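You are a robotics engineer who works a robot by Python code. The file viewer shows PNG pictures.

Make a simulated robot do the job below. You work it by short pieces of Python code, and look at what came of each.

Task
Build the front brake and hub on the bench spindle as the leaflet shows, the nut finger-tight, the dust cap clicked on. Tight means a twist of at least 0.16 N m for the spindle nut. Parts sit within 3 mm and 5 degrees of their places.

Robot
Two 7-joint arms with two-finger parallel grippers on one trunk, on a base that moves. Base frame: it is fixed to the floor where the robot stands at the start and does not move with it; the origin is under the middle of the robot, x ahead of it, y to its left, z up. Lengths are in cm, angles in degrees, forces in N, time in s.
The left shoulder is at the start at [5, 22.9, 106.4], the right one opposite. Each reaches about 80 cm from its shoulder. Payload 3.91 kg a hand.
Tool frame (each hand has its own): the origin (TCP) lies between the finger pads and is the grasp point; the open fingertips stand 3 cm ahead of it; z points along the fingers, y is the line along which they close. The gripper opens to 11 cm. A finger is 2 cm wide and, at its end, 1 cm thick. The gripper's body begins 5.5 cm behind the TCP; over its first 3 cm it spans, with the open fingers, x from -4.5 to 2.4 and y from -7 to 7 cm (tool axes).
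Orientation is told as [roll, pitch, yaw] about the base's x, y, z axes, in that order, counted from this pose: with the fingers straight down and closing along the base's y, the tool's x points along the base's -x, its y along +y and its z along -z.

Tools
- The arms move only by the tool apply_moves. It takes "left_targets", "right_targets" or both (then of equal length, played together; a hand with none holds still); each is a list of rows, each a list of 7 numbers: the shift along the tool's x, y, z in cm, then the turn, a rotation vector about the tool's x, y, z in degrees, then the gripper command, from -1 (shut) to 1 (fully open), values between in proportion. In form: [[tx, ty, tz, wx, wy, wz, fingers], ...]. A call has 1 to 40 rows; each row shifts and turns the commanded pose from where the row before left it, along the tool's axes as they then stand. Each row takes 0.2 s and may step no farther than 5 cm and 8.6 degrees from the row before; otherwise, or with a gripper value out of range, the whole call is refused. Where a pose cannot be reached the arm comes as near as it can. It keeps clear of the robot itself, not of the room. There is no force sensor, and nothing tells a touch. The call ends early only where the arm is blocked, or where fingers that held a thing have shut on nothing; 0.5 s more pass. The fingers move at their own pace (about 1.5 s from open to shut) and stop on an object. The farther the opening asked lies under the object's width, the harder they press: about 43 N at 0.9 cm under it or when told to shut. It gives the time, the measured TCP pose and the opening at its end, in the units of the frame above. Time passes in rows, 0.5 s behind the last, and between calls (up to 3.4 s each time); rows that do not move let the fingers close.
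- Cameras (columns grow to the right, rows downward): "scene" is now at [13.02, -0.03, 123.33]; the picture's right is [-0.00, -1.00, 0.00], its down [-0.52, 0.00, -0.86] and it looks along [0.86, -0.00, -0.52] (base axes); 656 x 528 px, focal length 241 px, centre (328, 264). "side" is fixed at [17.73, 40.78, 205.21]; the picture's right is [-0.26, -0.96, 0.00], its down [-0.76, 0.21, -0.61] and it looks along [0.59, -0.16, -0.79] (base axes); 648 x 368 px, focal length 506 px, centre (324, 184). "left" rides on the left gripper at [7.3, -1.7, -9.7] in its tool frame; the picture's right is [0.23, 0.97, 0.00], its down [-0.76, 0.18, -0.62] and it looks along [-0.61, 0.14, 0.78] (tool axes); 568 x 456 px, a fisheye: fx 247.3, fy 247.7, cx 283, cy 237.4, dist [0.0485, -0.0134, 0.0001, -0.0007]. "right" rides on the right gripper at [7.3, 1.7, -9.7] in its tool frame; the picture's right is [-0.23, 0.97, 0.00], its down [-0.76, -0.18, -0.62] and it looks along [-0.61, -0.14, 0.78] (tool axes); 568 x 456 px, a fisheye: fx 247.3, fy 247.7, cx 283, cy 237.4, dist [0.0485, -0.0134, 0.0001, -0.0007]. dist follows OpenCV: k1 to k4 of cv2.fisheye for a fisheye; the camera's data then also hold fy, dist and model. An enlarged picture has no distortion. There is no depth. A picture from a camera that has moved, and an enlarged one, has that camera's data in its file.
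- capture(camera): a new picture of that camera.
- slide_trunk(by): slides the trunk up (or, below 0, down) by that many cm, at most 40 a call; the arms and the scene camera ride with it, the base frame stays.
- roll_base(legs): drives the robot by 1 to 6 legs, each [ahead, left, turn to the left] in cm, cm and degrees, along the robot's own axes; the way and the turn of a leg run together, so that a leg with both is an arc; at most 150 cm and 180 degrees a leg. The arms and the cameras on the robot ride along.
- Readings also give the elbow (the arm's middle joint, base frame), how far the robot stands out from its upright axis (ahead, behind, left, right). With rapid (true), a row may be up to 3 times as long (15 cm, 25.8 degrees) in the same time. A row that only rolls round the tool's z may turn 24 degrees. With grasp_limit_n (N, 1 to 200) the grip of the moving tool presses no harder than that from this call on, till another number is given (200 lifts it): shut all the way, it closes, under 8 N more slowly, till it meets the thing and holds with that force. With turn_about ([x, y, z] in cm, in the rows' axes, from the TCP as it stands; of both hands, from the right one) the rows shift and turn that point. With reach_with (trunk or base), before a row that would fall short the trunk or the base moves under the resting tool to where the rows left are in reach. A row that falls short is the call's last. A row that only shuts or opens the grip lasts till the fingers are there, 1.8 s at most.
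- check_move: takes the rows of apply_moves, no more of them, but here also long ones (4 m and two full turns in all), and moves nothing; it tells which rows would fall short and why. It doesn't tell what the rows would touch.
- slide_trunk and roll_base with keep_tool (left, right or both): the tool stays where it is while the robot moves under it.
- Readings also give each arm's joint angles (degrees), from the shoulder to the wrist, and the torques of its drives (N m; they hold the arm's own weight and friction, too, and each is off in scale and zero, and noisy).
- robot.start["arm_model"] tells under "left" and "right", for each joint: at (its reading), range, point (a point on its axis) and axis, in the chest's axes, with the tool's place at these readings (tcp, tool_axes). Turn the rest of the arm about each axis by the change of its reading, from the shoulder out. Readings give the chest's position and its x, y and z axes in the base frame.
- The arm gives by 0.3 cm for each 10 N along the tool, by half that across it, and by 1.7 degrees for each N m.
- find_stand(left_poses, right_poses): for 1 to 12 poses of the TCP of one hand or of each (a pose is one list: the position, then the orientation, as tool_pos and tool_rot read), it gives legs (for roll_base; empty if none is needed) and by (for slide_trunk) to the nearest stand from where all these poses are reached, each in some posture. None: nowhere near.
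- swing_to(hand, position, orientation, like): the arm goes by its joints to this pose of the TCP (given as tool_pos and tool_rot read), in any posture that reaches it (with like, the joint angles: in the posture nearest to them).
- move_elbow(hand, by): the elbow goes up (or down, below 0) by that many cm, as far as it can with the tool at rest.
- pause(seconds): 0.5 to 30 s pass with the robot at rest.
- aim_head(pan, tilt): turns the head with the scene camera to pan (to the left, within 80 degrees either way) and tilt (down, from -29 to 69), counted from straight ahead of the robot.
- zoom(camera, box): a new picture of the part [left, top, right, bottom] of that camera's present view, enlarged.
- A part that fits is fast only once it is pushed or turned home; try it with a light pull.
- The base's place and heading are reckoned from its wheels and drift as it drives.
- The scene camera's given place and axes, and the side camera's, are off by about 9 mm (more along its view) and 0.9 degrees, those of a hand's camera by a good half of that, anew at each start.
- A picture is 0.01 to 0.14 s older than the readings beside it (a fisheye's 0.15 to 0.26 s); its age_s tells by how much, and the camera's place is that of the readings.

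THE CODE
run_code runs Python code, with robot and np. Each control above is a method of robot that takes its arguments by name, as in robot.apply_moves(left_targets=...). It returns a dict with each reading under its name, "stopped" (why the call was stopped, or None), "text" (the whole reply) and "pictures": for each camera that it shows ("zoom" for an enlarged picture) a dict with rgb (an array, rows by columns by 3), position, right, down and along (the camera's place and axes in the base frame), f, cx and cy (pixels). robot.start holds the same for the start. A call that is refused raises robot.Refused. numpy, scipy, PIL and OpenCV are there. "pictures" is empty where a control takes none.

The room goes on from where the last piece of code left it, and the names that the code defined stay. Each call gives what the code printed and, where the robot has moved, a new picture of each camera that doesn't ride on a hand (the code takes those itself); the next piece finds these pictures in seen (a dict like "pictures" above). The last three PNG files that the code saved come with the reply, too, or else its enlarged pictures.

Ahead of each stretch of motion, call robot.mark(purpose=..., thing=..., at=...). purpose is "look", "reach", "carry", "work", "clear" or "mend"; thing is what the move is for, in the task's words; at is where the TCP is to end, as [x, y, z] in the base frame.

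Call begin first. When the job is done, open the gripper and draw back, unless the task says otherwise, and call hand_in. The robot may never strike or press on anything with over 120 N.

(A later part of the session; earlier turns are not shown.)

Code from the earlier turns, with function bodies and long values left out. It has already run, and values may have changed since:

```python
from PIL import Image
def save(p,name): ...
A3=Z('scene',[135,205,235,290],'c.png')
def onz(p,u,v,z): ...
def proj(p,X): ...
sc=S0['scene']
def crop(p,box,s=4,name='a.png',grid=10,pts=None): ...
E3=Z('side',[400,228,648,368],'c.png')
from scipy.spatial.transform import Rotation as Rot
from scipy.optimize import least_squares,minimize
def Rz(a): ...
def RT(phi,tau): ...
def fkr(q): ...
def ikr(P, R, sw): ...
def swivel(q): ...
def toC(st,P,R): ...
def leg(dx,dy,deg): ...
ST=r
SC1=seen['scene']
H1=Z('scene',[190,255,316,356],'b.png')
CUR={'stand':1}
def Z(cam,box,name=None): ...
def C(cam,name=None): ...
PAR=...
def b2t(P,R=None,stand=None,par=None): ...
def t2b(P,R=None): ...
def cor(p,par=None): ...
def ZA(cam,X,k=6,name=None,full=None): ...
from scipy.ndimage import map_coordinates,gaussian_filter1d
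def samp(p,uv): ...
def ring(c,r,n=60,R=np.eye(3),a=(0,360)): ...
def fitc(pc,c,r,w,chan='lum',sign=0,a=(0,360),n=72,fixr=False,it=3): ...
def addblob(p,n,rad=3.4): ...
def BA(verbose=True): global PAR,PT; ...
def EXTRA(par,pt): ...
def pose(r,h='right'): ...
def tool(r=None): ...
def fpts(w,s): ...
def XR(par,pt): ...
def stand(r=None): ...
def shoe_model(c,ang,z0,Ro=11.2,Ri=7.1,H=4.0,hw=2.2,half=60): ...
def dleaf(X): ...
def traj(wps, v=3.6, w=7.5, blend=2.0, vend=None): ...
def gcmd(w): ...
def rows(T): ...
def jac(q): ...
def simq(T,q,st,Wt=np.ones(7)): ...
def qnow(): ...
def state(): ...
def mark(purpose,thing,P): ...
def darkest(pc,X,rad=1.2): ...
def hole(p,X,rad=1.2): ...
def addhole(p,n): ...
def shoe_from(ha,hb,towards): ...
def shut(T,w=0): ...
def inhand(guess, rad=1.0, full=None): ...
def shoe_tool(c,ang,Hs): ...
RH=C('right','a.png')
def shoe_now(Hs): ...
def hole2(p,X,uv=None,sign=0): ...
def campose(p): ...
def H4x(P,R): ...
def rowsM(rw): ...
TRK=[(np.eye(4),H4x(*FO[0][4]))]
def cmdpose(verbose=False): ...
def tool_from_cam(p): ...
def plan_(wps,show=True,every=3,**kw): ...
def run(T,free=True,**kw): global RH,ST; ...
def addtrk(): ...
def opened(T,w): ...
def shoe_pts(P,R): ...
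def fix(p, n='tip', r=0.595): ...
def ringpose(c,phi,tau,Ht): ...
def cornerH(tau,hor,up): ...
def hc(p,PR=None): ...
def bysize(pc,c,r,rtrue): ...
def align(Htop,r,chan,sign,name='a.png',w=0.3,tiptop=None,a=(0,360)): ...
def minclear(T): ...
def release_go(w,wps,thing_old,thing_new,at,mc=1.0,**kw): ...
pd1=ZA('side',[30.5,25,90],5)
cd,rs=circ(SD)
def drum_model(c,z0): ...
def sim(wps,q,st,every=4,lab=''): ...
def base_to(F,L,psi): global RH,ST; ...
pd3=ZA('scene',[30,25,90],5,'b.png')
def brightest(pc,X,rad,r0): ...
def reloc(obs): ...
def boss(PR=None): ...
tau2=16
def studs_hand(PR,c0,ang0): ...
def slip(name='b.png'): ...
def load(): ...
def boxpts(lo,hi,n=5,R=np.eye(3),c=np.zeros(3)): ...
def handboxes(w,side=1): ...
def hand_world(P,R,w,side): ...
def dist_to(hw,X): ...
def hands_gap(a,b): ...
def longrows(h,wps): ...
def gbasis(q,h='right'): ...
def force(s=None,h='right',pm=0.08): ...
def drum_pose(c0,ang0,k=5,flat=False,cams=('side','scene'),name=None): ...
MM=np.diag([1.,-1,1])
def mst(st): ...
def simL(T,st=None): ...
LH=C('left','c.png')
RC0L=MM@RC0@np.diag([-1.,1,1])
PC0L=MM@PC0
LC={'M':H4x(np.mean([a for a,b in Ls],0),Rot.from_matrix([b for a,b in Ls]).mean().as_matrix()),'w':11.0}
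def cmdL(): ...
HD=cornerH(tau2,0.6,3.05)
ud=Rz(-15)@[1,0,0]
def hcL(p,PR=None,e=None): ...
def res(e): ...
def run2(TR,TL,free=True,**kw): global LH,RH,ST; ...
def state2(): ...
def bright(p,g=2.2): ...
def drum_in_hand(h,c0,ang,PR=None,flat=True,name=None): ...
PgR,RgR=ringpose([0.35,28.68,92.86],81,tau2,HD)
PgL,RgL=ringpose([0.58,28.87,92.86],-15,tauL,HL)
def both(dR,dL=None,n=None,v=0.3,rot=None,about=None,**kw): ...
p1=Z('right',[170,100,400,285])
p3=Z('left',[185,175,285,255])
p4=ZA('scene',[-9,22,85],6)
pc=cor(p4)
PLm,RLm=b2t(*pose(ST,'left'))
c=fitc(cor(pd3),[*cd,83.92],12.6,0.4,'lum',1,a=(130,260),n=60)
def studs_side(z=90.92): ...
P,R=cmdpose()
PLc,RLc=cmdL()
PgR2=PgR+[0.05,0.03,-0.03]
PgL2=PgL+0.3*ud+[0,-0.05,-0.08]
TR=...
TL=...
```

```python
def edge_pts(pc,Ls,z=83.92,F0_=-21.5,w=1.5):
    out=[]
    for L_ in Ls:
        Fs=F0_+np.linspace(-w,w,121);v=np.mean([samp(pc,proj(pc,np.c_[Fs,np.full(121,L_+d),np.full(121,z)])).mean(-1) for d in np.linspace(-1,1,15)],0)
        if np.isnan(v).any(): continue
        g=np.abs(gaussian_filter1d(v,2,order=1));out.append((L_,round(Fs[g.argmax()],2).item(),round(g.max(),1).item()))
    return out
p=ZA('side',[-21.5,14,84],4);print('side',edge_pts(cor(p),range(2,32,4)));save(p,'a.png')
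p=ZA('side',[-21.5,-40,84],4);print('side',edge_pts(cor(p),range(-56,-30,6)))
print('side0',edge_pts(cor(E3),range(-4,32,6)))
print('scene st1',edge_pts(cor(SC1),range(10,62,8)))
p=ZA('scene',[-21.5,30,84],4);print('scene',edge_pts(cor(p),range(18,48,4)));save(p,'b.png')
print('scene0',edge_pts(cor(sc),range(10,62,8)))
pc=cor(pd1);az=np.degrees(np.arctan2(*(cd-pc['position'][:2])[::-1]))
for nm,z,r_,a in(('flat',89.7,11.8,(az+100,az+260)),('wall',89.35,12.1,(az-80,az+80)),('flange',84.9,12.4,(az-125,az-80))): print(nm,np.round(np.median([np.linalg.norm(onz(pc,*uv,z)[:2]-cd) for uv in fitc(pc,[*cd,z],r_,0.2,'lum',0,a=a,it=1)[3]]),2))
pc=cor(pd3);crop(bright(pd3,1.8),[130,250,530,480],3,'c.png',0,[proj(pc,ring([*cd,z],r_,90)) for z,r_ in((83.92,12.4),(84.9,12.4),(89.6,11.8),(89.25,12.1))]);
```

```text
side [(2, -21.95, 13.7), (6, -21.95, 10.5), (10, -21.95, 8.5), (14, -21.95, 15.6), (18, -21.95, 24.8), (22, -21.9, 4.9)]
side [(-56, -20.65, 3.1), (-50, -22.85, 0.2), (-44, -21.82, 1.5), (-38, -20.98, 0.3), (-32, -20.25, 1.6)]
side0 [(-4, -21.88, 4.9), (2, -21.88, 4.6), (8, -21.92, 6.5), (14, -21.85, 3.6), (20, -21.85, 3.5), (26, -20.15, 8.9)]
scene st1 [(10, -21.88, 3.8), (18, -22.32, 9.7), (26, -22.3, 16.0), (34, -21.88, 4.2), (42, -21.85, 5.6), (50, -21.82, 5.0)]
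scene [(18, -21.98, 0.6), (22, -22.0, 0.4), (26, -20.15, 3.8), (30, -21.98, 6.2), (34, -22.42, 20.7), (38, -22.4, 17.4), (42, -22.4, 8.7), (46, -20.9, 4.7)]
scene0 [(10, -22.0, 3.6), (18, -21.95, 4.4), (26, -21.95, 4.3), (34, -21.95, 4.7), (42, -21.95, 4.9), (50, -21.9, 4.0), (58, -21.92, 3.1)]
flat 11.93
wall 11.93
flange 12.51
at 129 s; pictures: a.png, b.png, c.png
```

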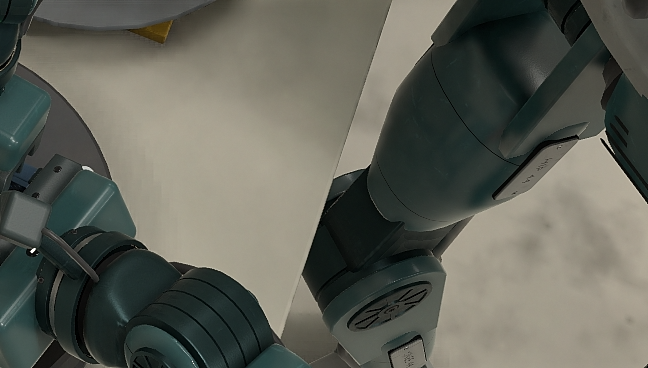

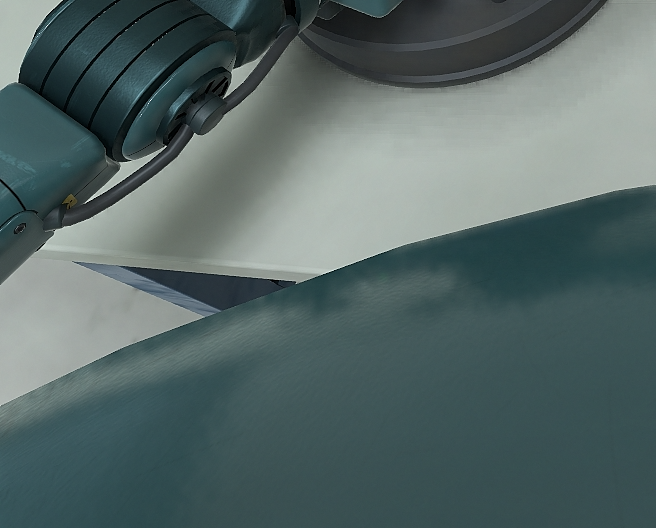

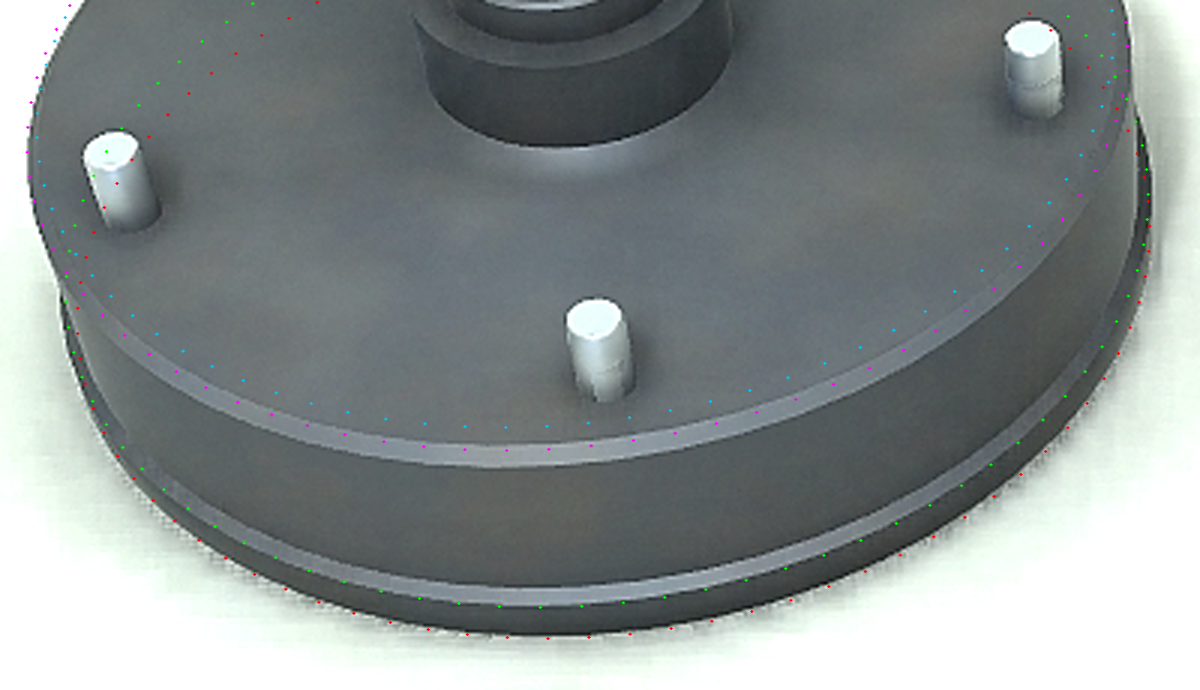

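```python
FE=-21.92;ZB=83.92;HT_=5.25
def clamp(c,side,zc=None,gam=0,r_in=11.27,s=-0.45,toe=3):
    # side=+1 left, -1 right; camera outward; fingers closing vertically
    z=Rz(gam-side*toe)@[1,0,0];x=Rz(gam-side*toe)@[0,side,0];R=np.c_[x,np.cross(z,x),z]
    tipc=np.array([c[0],c[1],ZB+HT_/2 if zc is None else zc])+Rz(gam)@[s,side*np.sqrt(r_in**2-s*s),0]
    return tipc-R@[-1,0,3.03],R
def simside(h,wps,q,st,lab,every=0):
    if h=='left': return sim([(MM@a,MM@b@MM) for a,b in wps],q,mst(st),every,lab)
    return sim(wps,q,st,every,lab)
st=stand();cE=np.array([FE+0.2,30,0])
def rel(st0,st1,P,R): Pc,Rc=toC(st1,P,R);return Rz(st0[2])@Pc+[st0[0],st0[1],st0[3]],Rz(st0[2])@Rc
for F0_ in(-72,-76):
    stD=(F0_,30,0,126.0);CL=clamp(cE,1);CR=clamp(cE,-1);print('F0',F0_)
    PLc,RLc=cmdL();wait=rel(st,stD,CL[0]+[-9,9,16],CL[1])
    ql=simside('left',[(PLc-9*ud+[0,0,4],RLc),wait],np.array(ST['left_joint angles']),st,'L out')
    ql=simside('left',[(CL[0]+[-3,4,0],CL[1]),CL],ql,stD,'L in');ql=simside('left',[(CL[0]+[0,0,20],CL[1]),(CL[0]+[0,0,8],CL[1])],ql,stD,'L lift',3)
    Pd,Rd=ringpose([-16,30,92.86],84,tau2,HD);qr=sim([(Pd,Rd)],qnow(),st,0,'R drag')
    qr=sim([(Pd,Rd)],qr,stD,0,'R kept');Pd,Rd=ringpose([cE[0],30,92.86],84,tau2,HD)
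    qr=sim([(Pd,Rd),(Pd+[0,-1,6],Rd),(CR[0]+[-5,-6,14],RT(30,70)),(CR[0]+[-4,-5,0],CR[1]),CR],qr,stD,4,'R in');qr=sim([(CR[0]+[0,0,20],CR[1])],qr,stD,3,'R lift')
    stP=(F0_-cE[0],0,0,126.0);qr=sim([clamp([0,0],-1,93.6)],qr,stP,0,'R place')
print(wait[0])
```

```text
F0 -72
L out rows 22 clear 0.0 err 0.0 margins [ 31.  20.  63.   9.   1.  90. 112.] end [ -35.   -3.    0.  135. -152.   11.   60.]
L in rows 10 clear 19.6 err 0.0 margins [ 31.  18. 135.   9.  10.  99. 112.] end [ -13.   -5.  -12.   88. -154.  -16.   57.]
   [-25.14 -42.42  86.55] [ -13.   -5.  -12.   88. -154.  -16.   57.] sw -165 clear 19.6 err 0.0
   [-25.14 -42.42  93.64] [ -17.  -12.   -8.  104. -156.   -2.   52.] sw -157 clear 19.8 err 0.0
   [-25.14 -42.42 104.03] [ -18.  -21.   -4.  121. -160.   17.   49.] sw -150 clear 23.4 err 2.3
   [-25.14 -42.42  98.1 ] [ -18.  -18.   -6.  112. -158.    7.   50.] sw -151 clear 21.0 err 0.0
   [-25.14 -42.42  94.55] [ -17.  -13.   -7.  106. -156.   -0.   51.] sw -156 clear 20.0 err 0.0
L lift rows 12 clear 19.5 err 2.6 margins [ 48.   1. 135.  22.   3.  98. 115.] end [ -17.  -13.   -7.  106. -156.   -0.   51.]
R drag rows 8 clear 12.3 err 0.0 margins [ 85.  48.  36.  27.  40.  49. 105.] end [  80.   25. -110.  117. -124.   66.   67.]
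R kept rows 10 clear 36.7 err 0.0 margins [ 86.  33.  37.  27.  40.  49. 105.] end [  79.   10. -101.   58.  -82.   61.  -38.]
   [-16.05  29.49  92.99] [  79.   10. -101.   58.  -82.   61.  -38.] sw 84 clear 36.7 err 0.0
   [-21.86  28.61  97.29] [  86.   20. -103.   83.  -86.   60.  -23.] sw 82 clear 37.6 err 0.0
   [-24.73  22.52  99.54] [  84.   43. -104.  110. -110.   41.    7.] sw 83 clear 36.4 err 0.0
   [-28.01  15.9  100.15] [  59.   64.  -89.  127. -162.   31.   49.] sw 89 clear 33.5 err 0.0
   [-30.04  11.68  99.1 ] [ -15.   44.  -17.  128. -164.   22.   29.] sw 126 clear 32.7 err 0.0
   [-29.74  11.98  94.97] [ -20.   28.  -14.  117. -161.    7.   36.] sw 144 clear 31.7 err 0.0
   [-29.45  12.28  90.83] [ -21.   15.  -13.  106. -153.   -7.   44.] sw 162 clear 30.6 err 0.0
   [-28.74  13.09  86.89] [ -19.    5.  -13.   96. -144.  -17.   53.] sw 180 clear 32.5 err 0.0
   [-25.14  17.58  86.54] [ -13.   -3.  -14.   88. -145.  -17.   50.] sw -169 clear 33.3 err 0.0
R in rows 32 clear 30.6 err 0.0 margins [ 45.  20.  43.  14.   0.  54. 119.] end [ -13.   -3.  -14.   88. -145.  -17.   50.]
   [-25.14  17.58  86.55] [ -13.   -3.  -14.   88. -145.  -17.   50.] sw -169 clear 33.3 err 0.0
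   [-25.14  17.58  93.15] [ -17.  -11.   -8.  103. -146.   -3.   44.] sw -158 clear 33.6 err 0.0
   [-25.14  17.58 103.32] [ -18.  -22.   -5.  121. -164.   16.   52.] sw -148 clear 35.9 err 1.0
   [-25.14  17.58 106.54] [ -17.  -22.   -4.  125. -164.   21.   53.] sw -150 clear 35.9 err 3.0
R lift rows 9 clear 33.3 err 3.0 margins [ 48.   1. 133.  19.   0.  94. 119.] end [ -17.  -22.   -4.  125. -164.   21.   53.]
R place rows 7 clear 1.9 err 0.0 margins [ 48.   1. 139.  19.   0.  94. 118.] end [ -17.  -12.   -8.  104. -158.   -2.   54.]
F0 -76
L out rows 22 clear 0.0 err 0.0 margins [ 40.  17.  63.  14.   3.  90. 112.] end [ -26.   -6.    2.  130. -153.   16.   60.]
L in rows 10 clear 19.6 err 0.0 margins [ 40.  17. 137.  14.  11.  99. 112.] end [  -6.   -6.  -10.   82. -153.  -15.   57.]
   [-25.14 -42.42  86.55] [  -6.   -6.  -10.   82. -153.  -15.   57.] sw -168 clear 19.6 err 0.0
   [-25.14 -42.42  93.64] [  -9.  -13.   -5.   98. -155.   -1.   52.] sw -159 clear 19.8 err 0.0
   [-25.14 -42.42 104.03] [  -9.  -22.   -1.  115. -160.   18.   49.] sw -151 clear 23.3 err 2.3
   [-25.14 -42.42  98.1 ] [ -10.  -18.   -3.  106. -159.    8.   51.] sw -153 clear 21.0 err 0.0
   [-25.14 -42.42  94.55] [ -10.  -14.   -5.  100. -157.    1.   52.] sw -158 clear 20.0 err 0.0
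L lift rows 12 clear 19.5 err 2.6 margins [ 56.   0. 137.  29.   2.  96. 115.] end [ -10.  -14.   -5.  100. -157.    1.   52.]
R drag rows 8 clear 12.3 err 0.0 margins [ 85.  48.  36.  27.  40.  49. 105.] end [  80.   25. -110.  117. -124.   66.   67.]
R kept rows 10 clear 39.1 err 0.0 margins [ 87.  25.  37.  27.  40.  49. 105.] end [ 77.   2. -98.  38. -79.  65. -51.]
   [-16.05  29.49  92.99] [ 77.   2. -98.  38. -79.  65. -51.] sw 86 clear 39.1 err 0.0
   [-21.86  28.61  97.29] [  84.   16. -100.   70.  -83.   62.  -31.] sw 83 clear 39.8 err 0.0
   [-24.73  22.52  99.54] [  84.   40. -102.  100. -102.   41.   -3.] sw 83 clear 36.4 err 0.0
   [-28.01  15.9  100.15] [  61.   60.  -87.  119. -153.   28.   41.] sw 90 clear 33.5 err 0.0
   [-30.04  11.68  99.1 ] [  -3.   46.  -24.  121. -164.   22.   34.] sw 123 clear 32.7 err 0.0
   [-29.74  11.98  94.97] [ -12.   28.  -16.  112. -162.    8.   40.] sw 143 clear 31.7 err 0.0
   [-29.45  12.28  90.83] [ -14.   14.  -13.  101. -156.   -5.   48.] sw 162 clear 30.6 err 0.0
   [-28.74  13.09  86.89] [ -13.    3.  -12.   90. -147.  -15.   56.] sw 179 clear 32.5 err 0.0
   [-25.14  17.58  86.54] [  -6.   -5.  -12.   82. -148.  -16.   53.] sw -170 clear 33.3 err 0.0
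R in rows 32 clear 30.6 err 0.0 margins [ 52.  18.  45.  21.   0.  50. 116.] end [  -6.   -5.  -12.   82. -148.  -16.   53.]
   [-25.14  17.58  86.55] [  -6.   -5.  -12.   82. -148.  -16.   53.] sw -170 clear 33.3 err 0.0
   [-25.14  17.58  93.15] [  -9.  -12.   -6.   97. -150.   -2.   47.] sw -160 clear 33.6 err 0.0
   [-25.14  17.58 103.32] [ -10.  -22.   -0.  113. -155.   17.   44.] sw -150 clear 34.9 err 2.6
   [-25.14  17.58 106.54] [  -9.  -22.    2.  117. -155.   21.   45.] sw -151 clear 34.8 err 5.0
R lift rows 9 clear 33.3 err 5.0 margins [ 56.   1. 135.  27.   9.  94. 119.] end [  -9.  -22.    2.  117. -155.   21.   45.]
R place rows 6 clear 1.8 err 0.0 margins [ 56.   1. 141.  27.   9.  94. 127.] end [  -9.  -13.   -6.   98. -148.   -1.   45.]
[-31.24  49.15 102.56]
at 129 s; pictures: none, as the robot has not moved
```

```python
stD=(-76,30,0,126.0)
for dz in(0,20):
    for sw in(110,125,140,155):
        print(dz,sw,[np.round(q) for q in ikr(*toC(stD,CR[0]+[0,0,dz],CR[1]),sw)])
for sw in(125,140,150):
    for q in ikr(*toC(stD,*CR),sw):
        q1=sim([(CR[0]+[0,0,20],CR[1])],q,stD,0,'lift sw%d'%sw);q2=sim([clamp([0,0],-1,93.6)],q1,(-76-cE[0],0,0,126.),0,'   place');print(swivel(q1),swivel(q2))
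```

```text
0 110 [array([ 31.,  29., -85.,  82., -66., -65.,  31.]), array([  31.,   29.,  -85.,   82.,  114.,   65., -149.])]
0 125 [array([ 21.,  27., -69.,  82., -75., -56.,  27.]), array([  21.,   27.,  -69.,   82.,  105.,   56., -153.])]
0 140 [array([ 11.,  22., -54.,  82., -85., -46.,  25.]), array([  11.,   22.,  -54.,   82.,   95.,   46., -155.])]
0 155 [array([  4.,  15., -40.,  82., -96., -36.,  25.]), array([   4.,   15.,  -40.,   82.,   84.,   36., -155.])]
20 110 [array([ 44.,  41., -79., 119., -40., -72.,   2.])]
20 125 [array([ 29.,  37., -61., 119., -43., -63.,  -9.]), array([ 29.,  37., -61., 119., 137.,  63., 171.])]
20 140 [array([ 17.,  29., -46., 119., -44., -54., -20.]), array([ 17.,  29., -46., 119., 136.,  54., 160.])]
20 155 [array([  8.,  20., -35., 119., -43., -45., -33.]), array([  8.,  20., -35., 119., 137.,  45., 147.])]
lift sw125 rows 9 clear 33.3 err 0.0 margins [ 87.  50.  78.  25.  89.  52. 145.] end [ 28.  37. -60. 119. -43. -63.  -9.]
   place rows 7 clear 2.0 err 0.0 margins [ 87.  55.  82.  25.  99.  52. 159.] end [ 21.  32. -65.  98. -65. -56.  13.]
125.67206333573972 126.40457636369061
lift sw125 rows 9 clear 33.3 err 0.0 margins [87. 50. 57. 25. 21. 39.  0.] end [  54.   42.  -90.  119.  143.   76. -172.]
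   place rows 7 clear 2.0 err 0.0 margins [110.  58.  51.  25.  21.  39.   0.] end [  44.   35.  -96.   98.  128.   73. -155.]
101.15889610435757 99.67539850938714
lift sw140 rows 9 clear 33.3 err 0.0 margins [ 76.  45.  93.  25.  79.  61. 147.] end [ 17.  29. -46. 119. -44. -54. -20.]
   place rows 7 clear 2.0 err 0.0 margins [ 75.  48.  99.  25.  93.  61. 152.] end [  9.  25. -48.  98. -71. -44.   7.]
140.12337868143453 142.91660872106982
lift sw140 rows 9 clear 33.3 err 0.0 margins [76. 45. 57. 25. 21. 39.  0.] end [  54.   42.  -90.  119.  143.   76. -172.]
   place rows 7 clear 2.0 err 0.0 margins [110.  58.  51.  25.  21.  39.   0.] end [  44.   35.  -96.   98.  128.   73. -155.]
101.15890940326393 99.67541298939021
lift sw150 rows 9 clear 33.3 err 0.0 margins [ 69.  41. 103.  25.  72.  67. 144.] end [ 10.  23. -38. 119. -44. -48. -28.]
   place rows 7 clear 2.0 err 0.0 margins [ 68.  41. 109.  25.  88.  67. 144.] end [  2.  18. -37.  98. -76. -35.   2.]
149.86827508913194 155.68302505667535
lift sw150 rows 9 clear 33.3 err 0.0 margins [70. 41. 57. 25. 21. 39.  0.] end [  54.   42.  -90.  119.  143.   76. -172.]
   place rows 7 clear 2.0 err 0.0 margins [110.  58.  51.  25.  21.  39.   0.] end [  44.   35.  -96.   98.  128.   73. -155.]
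101.1588952728435 99.67539760402501
at 129 s; pictures: none, as the robot has not moved
```

```python
def qpose(h,q,st):
    s=mst(st) if h=='left' else st;P,R,*_=fkr(q);P=Rz(s[2])@P+[s[0],s[1],s[3]];R=Rz(s[2])@R
    return (MM@P,MM@R@MM) if h=='left' else (P,R)
def ikh(h,P,R,sw,st,sign=-1):
    if h=='left': P,R,st=MM@P,MM@R@MM,mst(st)
    return [q for q in ikr(*toC(st,P,R),sw) if q[5]*sign>0][0]
def jpath(h,qs,st,n=6): return [qpose(h,a+(b-a)*t,st) for a,b in zip(qs[:-1],qs[1:]) for t in np.arange(1,n+1)/n]
st=stand();PLc,RLc=cmdL();out1=(PLc-8*ud+[0,0,3],RLc)
ql=simside('left',[out1],np.array(ST['left_joint angles']),st,'L back')
qw=ikh('left',CL[0]+[-6,7,12],CL[1],135,stD);print(qw);JL=jpath('left',[ql,qw],st,8);print(np.array([a for a,b in JL]))
ql2=simside('left',JL,ql,st,'L swing',3);ql3=simside('left',[(CL[0]+[-3,4,0],CL[1]),CL,(CL[0]+[0,0,20],CL[1])],ql2,stD,'L in, lift',4)
qr=sim([ringpose([-16,30,92.86],84,tau2,HD)],qnow(),st,0);qr=sim([(Pd,Rd),(Pd+[0,-1,6],Rd)],qr,stD,0)
qw2=ikh('right',CR[0]+[-5,-7,7],CR[1],135,stD);JR=jpath('right',[qr,qw2],stD,10);print(np.array([a for a,b in JR]));qr2=sim(JR,qr,stD,3,'R swing')
```

```text
L back rows 6 clear 0.0 err 0.0 margins [112.  37.  63.  38.  16.  90. 151.] end [  46.   30.  -80.  106. -148.   25.   21.]
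[ -5.83  37.79 -36.44 118.62 -65.36 -41.89   1.11]
[[ -9.73  29.53  98.18]
 [-10.57  29.46 100.65]
 [-11.68  31.13 102.89]
 [-13.29  34.23 104.37]
 [-15.6   38.28 104.71]
 [-18.76  42.68 103.76]
 [-22.83  46.81 101.62]
 [-27.77  50.14  98.56]]
   [ -8.99 -31.38  96.14] [  46.   30.  -80.  106. -148.   25.   21.] sw 114 clear 8.0 err 0.0
   [ -9.62 -29.91  97.9 ] [  43.   31.  -77.  107. -143.   17.   24.] sw 116 clear 8.3 err 0.0
   [-10.78 -29.84 101.04] [  34.   33.  -71.  109. -139.    5.   30.] sw 122 clear 9.3 err 0.0
   [-12.5  -32.71 103.65] [  21.   32.  -58.  111. -136.   -2.   34.] sw 132 clear 10.9 err 0.0
   [-15.29 -37.67 104.58] [   5.   27.  -41.  114. -131.   -5.   35.] sw 146 clear 12.9 err 0.0
   [-19.63 -43.51 103.28] [ -10.   15.  -23.  116. -128.   -2.   34.] sw 165 clear 15.3 err 0.0
   [-25.62 -48.69  99.89] [ -20.   -4.   -4.  118. -131.    8.   34.] sw -172 clear 18.1 err 0.0
   [-27.77 -50.14  98.56] [ -21.  -11.    2.  119. -134.   12.   35.] sw -164 clear 19.2 err 0.0
L swing rows 21 clear 8.0 err 0.0 margins [ 45.  12.  67.  25.  16.  90. 137.] end [ -21.  -11.    2.  119. -134.   12.   35.]
   [-31.14 -49.42  98.55] [ -21.  -11.    2.  119. -134.   12.   35.] sw -164 clear 26.8 err 0.0
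   [-28.69 -46.94  88.97] [ -13.    4.  -13.   95. -128.  -13.   40.] sw 178 clear 23.1 err 0.0
   [-25.14 -42.42  92.88] [  -9.  -11.   -7.   96. -131.   -3.   29.] sw -162 clear 19.7 err 0.0
   [-25.14 -42.42 105.69] [  -9.  -21.   -0.  116. -161.   20.   51.] sw -153 clear 23.7 err 3.9
   [-25.14 -42.42 106.54] [  -8.  -21.    0.  117. -161.   22.   52.] sw -154 clear 24.1 err 4.5
L in, lift rows 14 clear 19.5 err 4.5 margins [ 45.   2. 131.  25.   3.  93. 120.] end [  -8.  -21.    0.  117. -161.   22.   52.]
 rows 8 clear 12.3 err 0.0 margins [ 85.  48.  36.  27.  40.  49. 105.] end [  80.   25. -110.  117. -124.   66.   67.]
 rows 12 clear 39.6 err 0.0 margins [ 84.  37.  37.  27.  40.  49. 105.] end [  86.   16. -100.   71.  -81.   64.  -32.]
[[-24.3   32.9   96.56]
 [-26.27  36.22  95.66]
 [-27.4   38.11  95.75]
 [-27.68  38.38  96.29]
 [-27.32  36.95  96.79]
 [-26.71  33.89  96.89]
 [-26.32  29.39  96.47]
 [-26.58  23.75  95.61]
 [-27.8   17.35  94.53]
 [-30.14  10.58  93.55]]
   [-21.77  28.49  98.99] [  86.   16. -100.   71.  -81.   64.  -32.] sw 83 clear 40.2 err 0.0
   [-23.97  32.32  96.94] [ 80.  18. -97.  74. -79.  54. -28.] sw 88 clear 39.2 err 0.0
   [-26.45  36.52  95.71] [ 70.  20. -92.  79. -76.  38. -23.] sw 95 clear 38.0 err 0.0
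   [-27.52  38.23  95.99] [ 60.  23. -87.  84. -72.  24. -19.] sw 102 clear 37.5 err 0.0
   [-27.42  37.37  96.63] [ 49.  26. -79.  88. -67.  10. -18.] sw 110 clear 37.6 err 0.0
   [-26.76  33.91  96.84] [ 33.  28. -65.  93. -64.   1. -19.] sw 123 clear 38.9 err 0.0
   [-26.4   28.01  96.26] [ 13.  25. -45.  98. -66.  -3. -19.] sw 141 clear 35.1 err 0.0
   [-27.3   19.96  94.97] [ -6.  15. -24. 103. -72.  -3. -16.] sw 163 clear 32.2 err 0.0
   [-29.86  11.4   93.66] [-18.  -3.  -3. 107. -76.   3. -18.] sw -174 clear 32.7 err 0.0
   [-30.14  10.58  93.55] [-19.  -4.  -1. 108. -76.   3. -18.] sw -172 clear 32.9 err 0.0
R swing rows 26 clear 32.2 err 0.0 margins [ 47.  19.  47.  36.  83.  51. 140.] end [-19.  -4.  -1. 108. -76.   3. -18.]
at 129 s; pictures: none, as the robot has not moved
```

```python
P,R=cmdpose();PLc,RLc=cmdL()
TR=[(P,R,0),(P-[0,0,0.5],R,0),(P-[0,0,1.0],R,0)];PL1=PLc-[0,0,0.9]
TL=[(PLc,RLc,0),(PLc-[0,0,0.45],RLc,0),(PL1,RLc,0)]+traj([(PL1,RLc,8.4),(PL1-5*ud+[0,0,2.3],RLc,8.4,2),(PL1-13*ud+[0,0,6],RLc,8.0)])
mark('clear','brake drum',TL[-1][0]);run2(TR,TL,free=False)
def swing(h,P,R,like):
    global ST,RH,LH
    Pb,Rb=t2b(P,R);e=Rot.from_matrix(Rb@np.diag([-1.,1,-1])).as_euler('xyz',degrees=True)
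    ST=robot.swing_to(hand=h,position=[float(x) for x in Pb],orientation=[float(x) for x in e],like=[float(x) for x in like]);RH=C('right');LH=C('left')
    if h=='left': LC['M']=H4x(*pose(ST,'left')) if ST['stopped'] else H4x(Pb,Rb)
    else: TRK.clear();addtrk()
    state2()
st=stand();ql=np.array(ST['left_joint angles']);JL=jpath('left',[ql,qw],st,12);hr=hand_world(*cmdpose(),6.8,1)
gaps=[hands_gap(hr,hand_world(a,b,8,-1))[0] for a,b in JL];low=[round(hand_world(a,b,8,-1)[1][:,2].min(),1).item() for a,b in JL];print(gaps,low)
assert min(gaps)>3 and min(low)>91.5
mark('mend','brake drum',JL[-1][0]);swing('left',*JL[-1],qw)
```

```text
t 131.6 stop None | P [ 0.27 28.18 93.  ] phi 82.1 tau 15.6 roll -0.0 grip 6.63 
   q [  85.6   43.1 -112.   104.4 -110.1   53.8   36.5] sw 76 clear 12.4 chest z 126.0 tq [13.15, -1.59, 8.95, 0.63, -0.11, -1.25, 0.48]
   R meas-cmd [-0.03 -0.01 -0.21] F [-2.5  3.8  2.5] | L meas-cmd [ 0.   -0.18  0.04] F [-6.6 -0.2  3.5] grip 8.07 
   qL [45.3, 39.1, -78.0, 115.4, -146.1, 25.9, 20.2] [9.97, 0.44, 5.03, 3.49, 0.06, -1.24, -0.12]
[6.0, 5.7, 5.9, 6.4, 7.5, 9.3, 11.8, 14.6, 17.9, 21.6, 24.2, 26.9] [96.7, 97.7, 98.4, 98.8, 97.8, 96.8, 96.1, 95.6, 95.2, 94.9, 94.1, 92.7]
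t 134.0 stop None | P [ 0.25 28.28 92.98] phi 82.1 tau 15.7 roll 0.0 grip 6.63 
   q [  85.6   43.2 -112.   104.5 -110.1   53.8   36.6] sw 76 clear 12.3 chest z 125.9 tq [13.42, -0.75, 9.07, 0.64, -0.03, -1.42, 0.51]
   R meas-cmd [-0.04  0.04 -0.23] F [-2.3  3.1  3.6] | L meas-cmd [-0.03 -0.02  0.06] F [-8.3 -5.9  4. ] grip 8.07 
   qL [-6.3, 37.5, -35.6, 118.6, -65.0, -41.1, 0.6] [4.73, 3.31, 2.81, 5.54, -0.7, -0.23, -0.13]
at 134 s; pictures: scene, side
```

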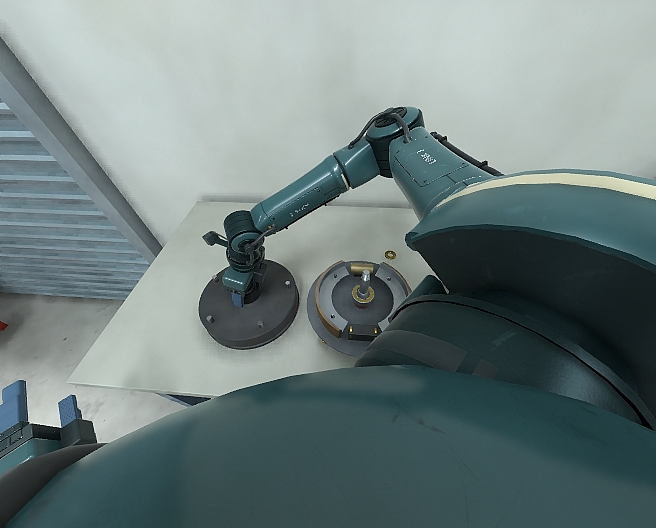

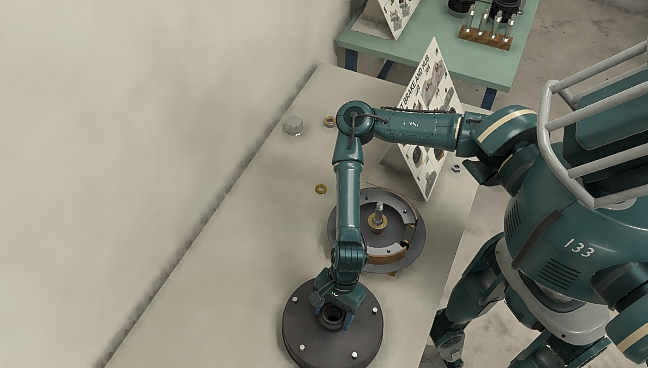

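```python
Pd,Rd=ringpose([-16.5,23.5,92.95],83.5,tau2,HD)
mark('mend','brake drum',Pd);run(plan_([(Pd,Rd,0,1.1)],every=30),free=False);print(force()[0])
Pt,Rt=tool();c0=Pt+Rt@HD;c0[2]=92.86;x1=drum_pose(c0,71,flat=True);slip('a.png')
assert x1[0]>-17.5 and 6.4<ST['right_grip_width']<6.9
def base_to(F,L,psi,**kw):
    global ST,RH,LH
    s=stand();d=Rz(-s[2])@[F-s[0],L-s[1],0];B0=H4x([*ST['robot x, y, heading'][:2],0],Rz(ST['robot x, y, heading'][2]))
    ST=robot.roll_base(legs=[leg(d[0],d[1],psi-s[2] if abs(psi-s[2])>0.5 else 0)],**kw);print(ST['stopped'],ST['robot x, y, heading'])
    k=CUR['stand'];PAR['st%d'%(k+1)]=PAR['st%d'%k].copy();CUR['stand']=k+1
    TRK.clear();RH=C('right');LH=C('left');addtrk();cp,cR=campose(LH);Pb,Rb=pose(ST,'left');R2=cR@RC0L.T
    LC['M']=H4x((Pb+cp-R2@PC0L)/2,Rot.from_matrix([Rb,R2]).mean().as_matrix());state2();print(stand())
base_to(-74.5,21.5,0,keep_tool='right')
ST=robot.aim_head(pan=0,tilt=48);RH=C('right');LH=C('left');save(LH,'b.png')
```

```text
0 [ 0.32 28.2  93.21] [  86.   44. -112.  105. -111.   54.   38.] sw 76 clear 12.3 err 0.0
19 [-16.56  22.99  93.08] [  79.   33. -113.  129. -131.   69.   72.] sw 85 clear 14.1 err 0.0
rows 19 min clear 12.3 max err 0.0
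["right joints allow a turn about the tool's z of: [150.0, -280.0]"]
t 138.2 stop None | P [-15.93  23.55  92.96] phi 82.3 tau 16.9 roll 0.3 grip 6.5 
   q [  79.2   33.1 -112.4  128.  -132.4   69.    73.1] sw 85 clear 13.9 chest z 126.0 tq [5.76, -4.62, 4.71, 4.71, 1.45, -3.35, -0.29]
   meas-cmd [ 0.64  0.57 -0.11]
[-13.6   1.3  -7.9]
drum [-15.6   24.62  92.86   0.    -0.    63.42] [('side', 0), ('side', 2), ('side', 4), ('scene', 0), ('scene', 1), ('scene', 3)] max res 0.15
None [22.59, -35.22, 49.6]
t 146.2 stop None | P [-16.26  24.12  93.18] phi 83.0 tau 16.5 roll -0.1 grip 6.45 
   q [ 78.3   2.  -99.8  44.8 -79.6  62.  -42.9] sw 85 clear 34.0 chest z 126.1 tq [13.52, -0.33, 3.8, -0.24, 0.29, 2.72, -0.25]
   R meas-cmd [-0.  0.  0.] F [-10.3  -8.3   3.8] | L meas-cmd [0. 0. 0.] F [-12.2   4.1   4.2] grip 8.07 
   qL [-6.2, 37.4, -35.7, 118.5, -65.2, -41.1, 0.7] [3.97, 3.93, 3.11, 5.6, -0.74, -0.08, -0.09]
(np.float64(-74.39626137520942), np.float64(21.641714004755876), np.float64(0.39983858951263757), np.float64(126.08))
at 148 s; pictures: scene, side, a.png, b.png
```

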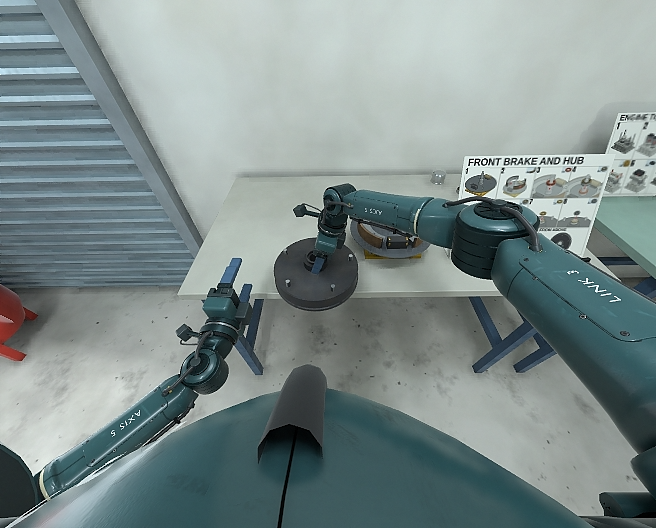

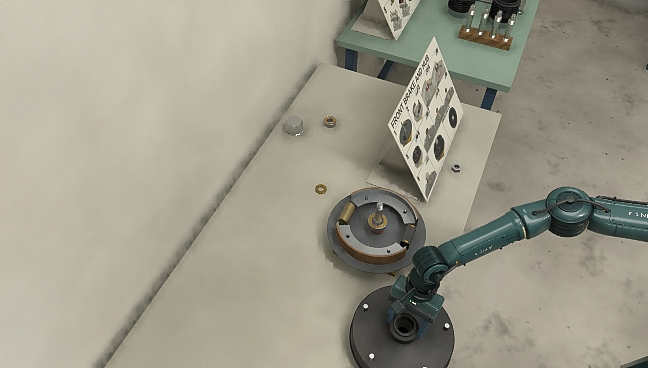

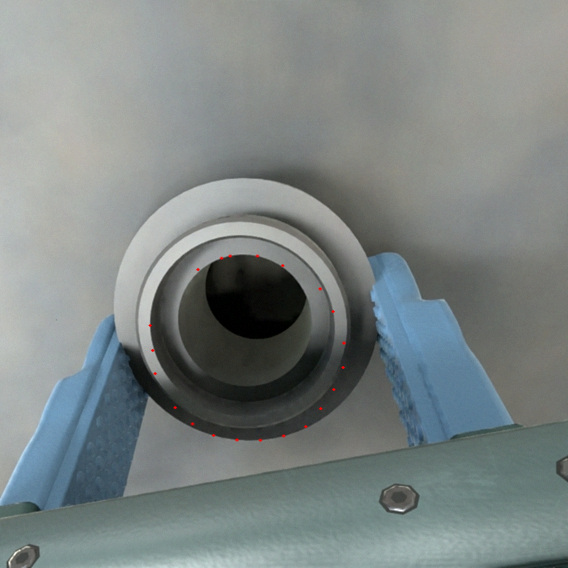

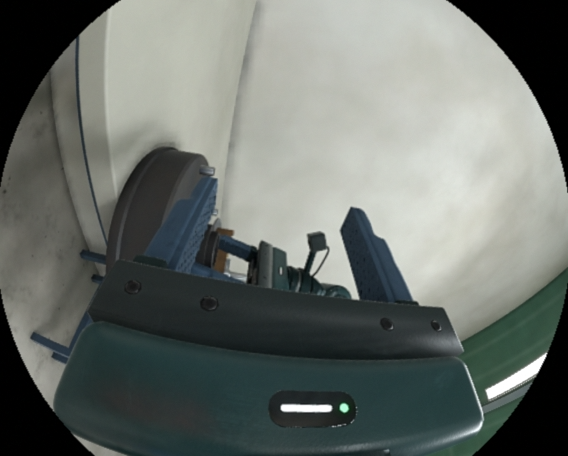

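```python
xs=drum_pose([-15.8,24.6,92.86],62,flat=True,cams=('side',),name='c.png')
pn=ZA('scene',xs[:3],6);pc=cor(pn);obs=[]
for i in range(5):
    X=xs[:3]+Rz(xs[5]+72*i)@[10.24,0,-1.93];f=fitc(pc,brightest(pc,X,1.5,0.55),0.545,0.25,'lum',-1,it=4);print(i,f[0]-X,f[1:3])
    if abs(f[1]-0.545)<0.04 and f[2]<0.02: obs.append((pn,proj(pc,f[0])[0],X))
save(pn,'a.png')
for L_ in(52,-5,-25): p=ZA('scene',[FE,L_,84],6);print(edge_pts(cor(p),(L_-6,L_,L_+6),F0_=FE,w=0.9))
pe=ZA('scene',[FE,45,84],6,'b.png')
```

```text
drum [-15.83  24.3   92.86   0.     0.    63.83] [('side', 0), ('side', 2), ('side', 4)] max res 0.00
0 [1.38 0.65 0.  ] (np.float64(0.424425088494443), 0.03164538530964925)
1 [-0.3   0.95  0.  ] (np.float64(0.537095710521319), 0.008799409424998017)
2 [-0.19  0.9   0.  ] (np.float64(0.5465163059857473), 0.009509589277452546)
3 [-0.11  0.98  0.  ] (np.float64(0.5408924926424821), 0.0070556644177037775)
4 [ 1.43 -1.48  0.  ] (np.float64(0.31133803574298075), 0.02021399196243784)
[(46, -21.06, 0.7), (52, -22.46, 7.5), (58, -22.73, 3.3)]
[(-11, -22.01, 2.8), (-5, -22.08, 3.3), (1, -22.16, 3.7)]
[(-31, -21.88, 0.4), (-25, -21.86, 3.2), (-19, -21.94, 3.4)]
at 148 s; pictures: c.png, a.png, b.png
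```

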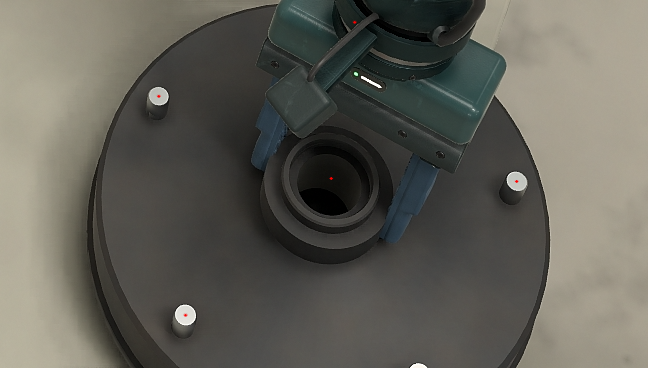

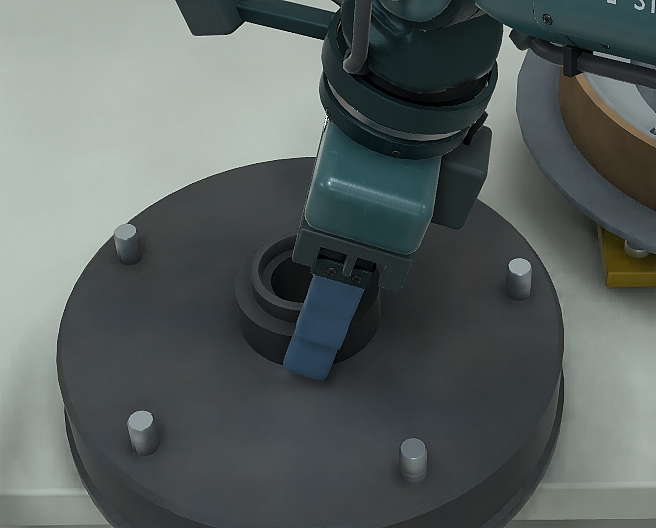

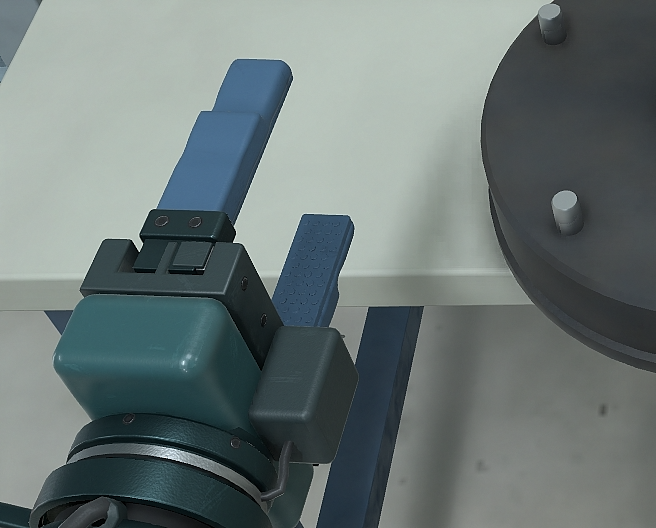

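```python
def reloc(obs,edges=()):
    k='st%d'%CUR['stand'];x0=PAR[k].copy()
    def res(x):
        par=dict(PAR);par[k]=x;return np.r_[np.concatenate([(onz(cor(p,par),*uv,X[2])-X)[:2] for p,uv,X in obs]),[onz(cor(p,par),*uv,ZB)[0]-FE for p,uv in edges]]
    s=least_squares(res,x0,loss='soft_l1',f_scale=0.1);PAR[k]=s.x;print('reloc',s.x-x0,'res',res(s.x))
def edge_obs(Ls,F0_=FE):
    o=[]
    for L_,f0 in Ls:
        p=ZA('scene',[FE,L_,84],6);e=edge_pts(cor(p),(L_,),F0_=f0,w=0.6)[0];o.append((p,proj(cor(p),[e[1],L_,ZB])[0]))
    return o
reloc(obs,edge_obs([(58,-22.7),(40,-22.55),(5,-22.2),(-10,-22),(-22,-21.9)]));print(stand())
x1=drum_pose(xs[:3],xs[5]);xr=drum_in_hand('right',xs[:3],xs[5],name='a.png');state2()
print('left cmd',cmdL()[0],b2t(pose(ST,'left')[0]))
pc=cor(pe);PLc,RLc=cmdL();crop(pe,[40,30,420,480],2,'b.png',0,[proj(pc,PLc+boxpts(lo,hi,4,Rb,cb)@RLc.T) for n,lo,hi,Rb,cb in handboxes(8.07,-1) if n in('f1','f-1','under','rail')]);
```

```text
reloc [-0.97  0.62  0.54] res [ 0.16  0.03  0.16 -0.01  0.2  -0.02 -0.09 -0.1  -0.06 -0.04 -0.03]
(np.float64(-74.20598739520405), np.float64(21.306275118805978), np.float64(-0.1314801033871381), np.float64(126.1))
drum [-15.81  24.32  93.01   0.03   0.21  63.9 ] [('side', 0), ('side', 2), ('side', 4), ('scene', 0), ('scene', 1), ('scene', 2), ('scene', 3)] max res 0.06
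right [-15.74  24.34  93.     0.01  -0.    63.93] [0, 1, 4] med res 0.27
t 147.8 stop None | P [-15.88  23.13  93.18] phi 82.5 tau 16.5 roll -0.1 grip 6.45 
   q [ 78.2   1.9 -99.7  44.5 -79.6  62.1 -43.1] sw 85 clear 33.3 chest z 126.1 tq [15.95, -1.1, 5.79, -0.21, 0.32, 0.17, 0.03]
   R meas-cmd [-0.  0. -0.] F [-2.2 -1.3  3.1] | L meas-cmd [-0.04 -0.02  0.04] F [-11.9   3.6   4.4] grip 8.07 
   qL [-6.2, 37.4, -35.7, 118.5, -65.1, -41.1, 0.7] [4.14, 3.64, 3.02, 5.75, -0.71, -0.09, -0.11]
left cmd [-29.26  40.66  98.47] [-29.33  40.62  98.44]
at 148 s; pictures: a.png, b.png
```

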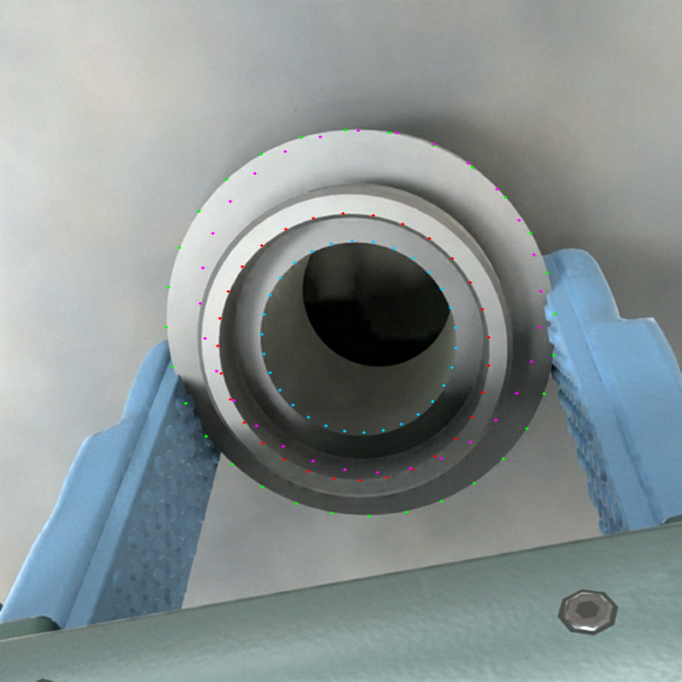

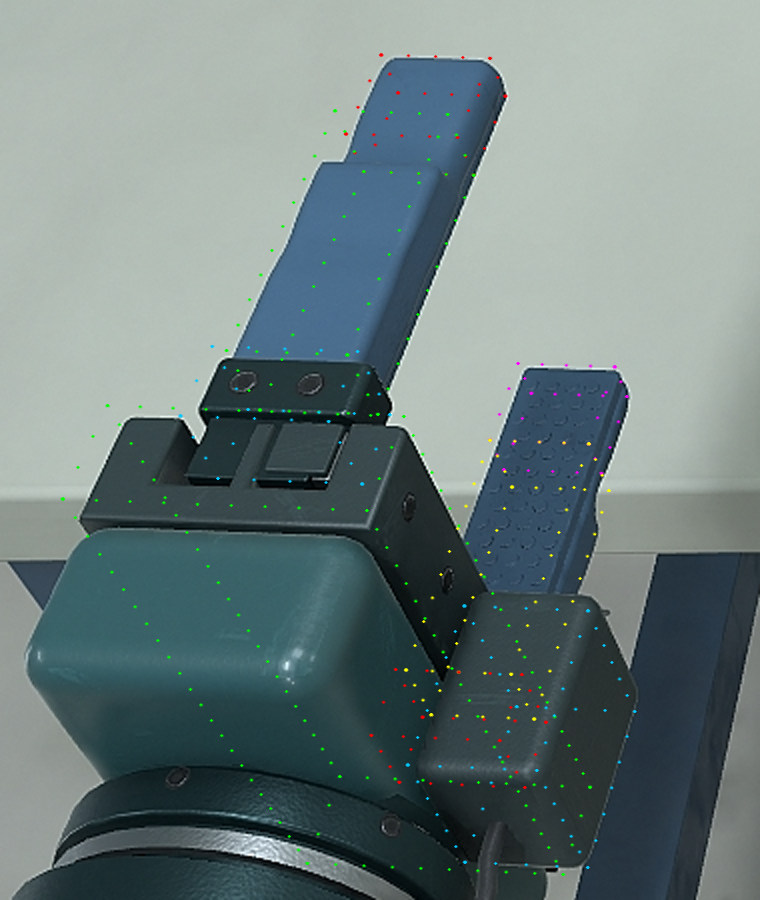

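```python
ZB=84.04;FE=-21.95
P,R=cmdpose();Pg,Rg=ringpose([-15.74,24.34,93.0],72.5,tau2,cornerH(tau2,0.5,3.0));HD=cornerH(tau2,0.5,3.0)
Pd,Rd=ringpose([-21.9,24.34,93.2],82,tau2,HD)
TR=[(P,R,0)]+shut(traj([(P,R,7.8),(Pg,Rg,7.6,0.5)],w=5,blend=1))+traj([(Pg,Rg,0),(Pd,Rd,0,0.55)])
CL=clamp([FE+0.25,24.33],1);PLc,RLc=cmdL()
TL=traj([(PLc,RLc,8),(CL[0]+[-3.5,4,4],CL[1],8,1.2),(CL[0]+[-1.5,2.5,0],CL[1],8,0.8)]);print(len(TR),len(TL))
simside('left',[(a,b) for a,b,_ in TL[::3]]+[CL,(CL[0]+[0,0,20],CL[1])],np.array(ST['left_joint angles']),stand(),'L')
mark('mend','brake drum',Pd);run2(TR,TL,free=False)
Pt,Rt=tool();c0=Pt+Rt@HD;x1=drum_pose([c0[0],c0[1],93],71,name='c.png');save(LH,'b.png');slip('a.png');
```

```text
22 16
L rows 14 clear 19.5 err 0.0 margins [ 59.  47. 105.  20.  73.  67. 145.] end [  7.  31. -37. 124. -43. -48. -24.]
t 152.9 stop None | P [-21.36  23.63  93.13] phi 82.0 tau 16.1 roll 1.8 grip 6.44 
   q [  81.2    9.8 -104.5   68.3  -87.2   56.5  -24.6] sw 81 clear 34.8 chest z 126.1 tq [11.38, -3.56, 7.0, 2.89, 3.45, 1.31, 0.36]
   R meas-cmd [ 0.55 -0.3  -0.26] F [-14.3  -1.5   5.5] | L meas-cmd [-0.02  0.05  0.08] F [-11.1   3.6   6.6] grip 8.07 
   qL [-0.4, 27.2, -41.8, 90.0, -92.7, -39.5, 29.3] [4.79, 2.86, 2.73, 5.7, -0.59, -0.79, -0.1]
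drum [-21.33  24.5   93.06  -0.04  -1.73  63.99] [('side', 2), ('side', 4), ('scene', 0), ('scene', 1), ('scene', 2), ('scene', 3)] max res 0.06
at 153 s; pictures: scene, side, c.png, b.png, a.png
```

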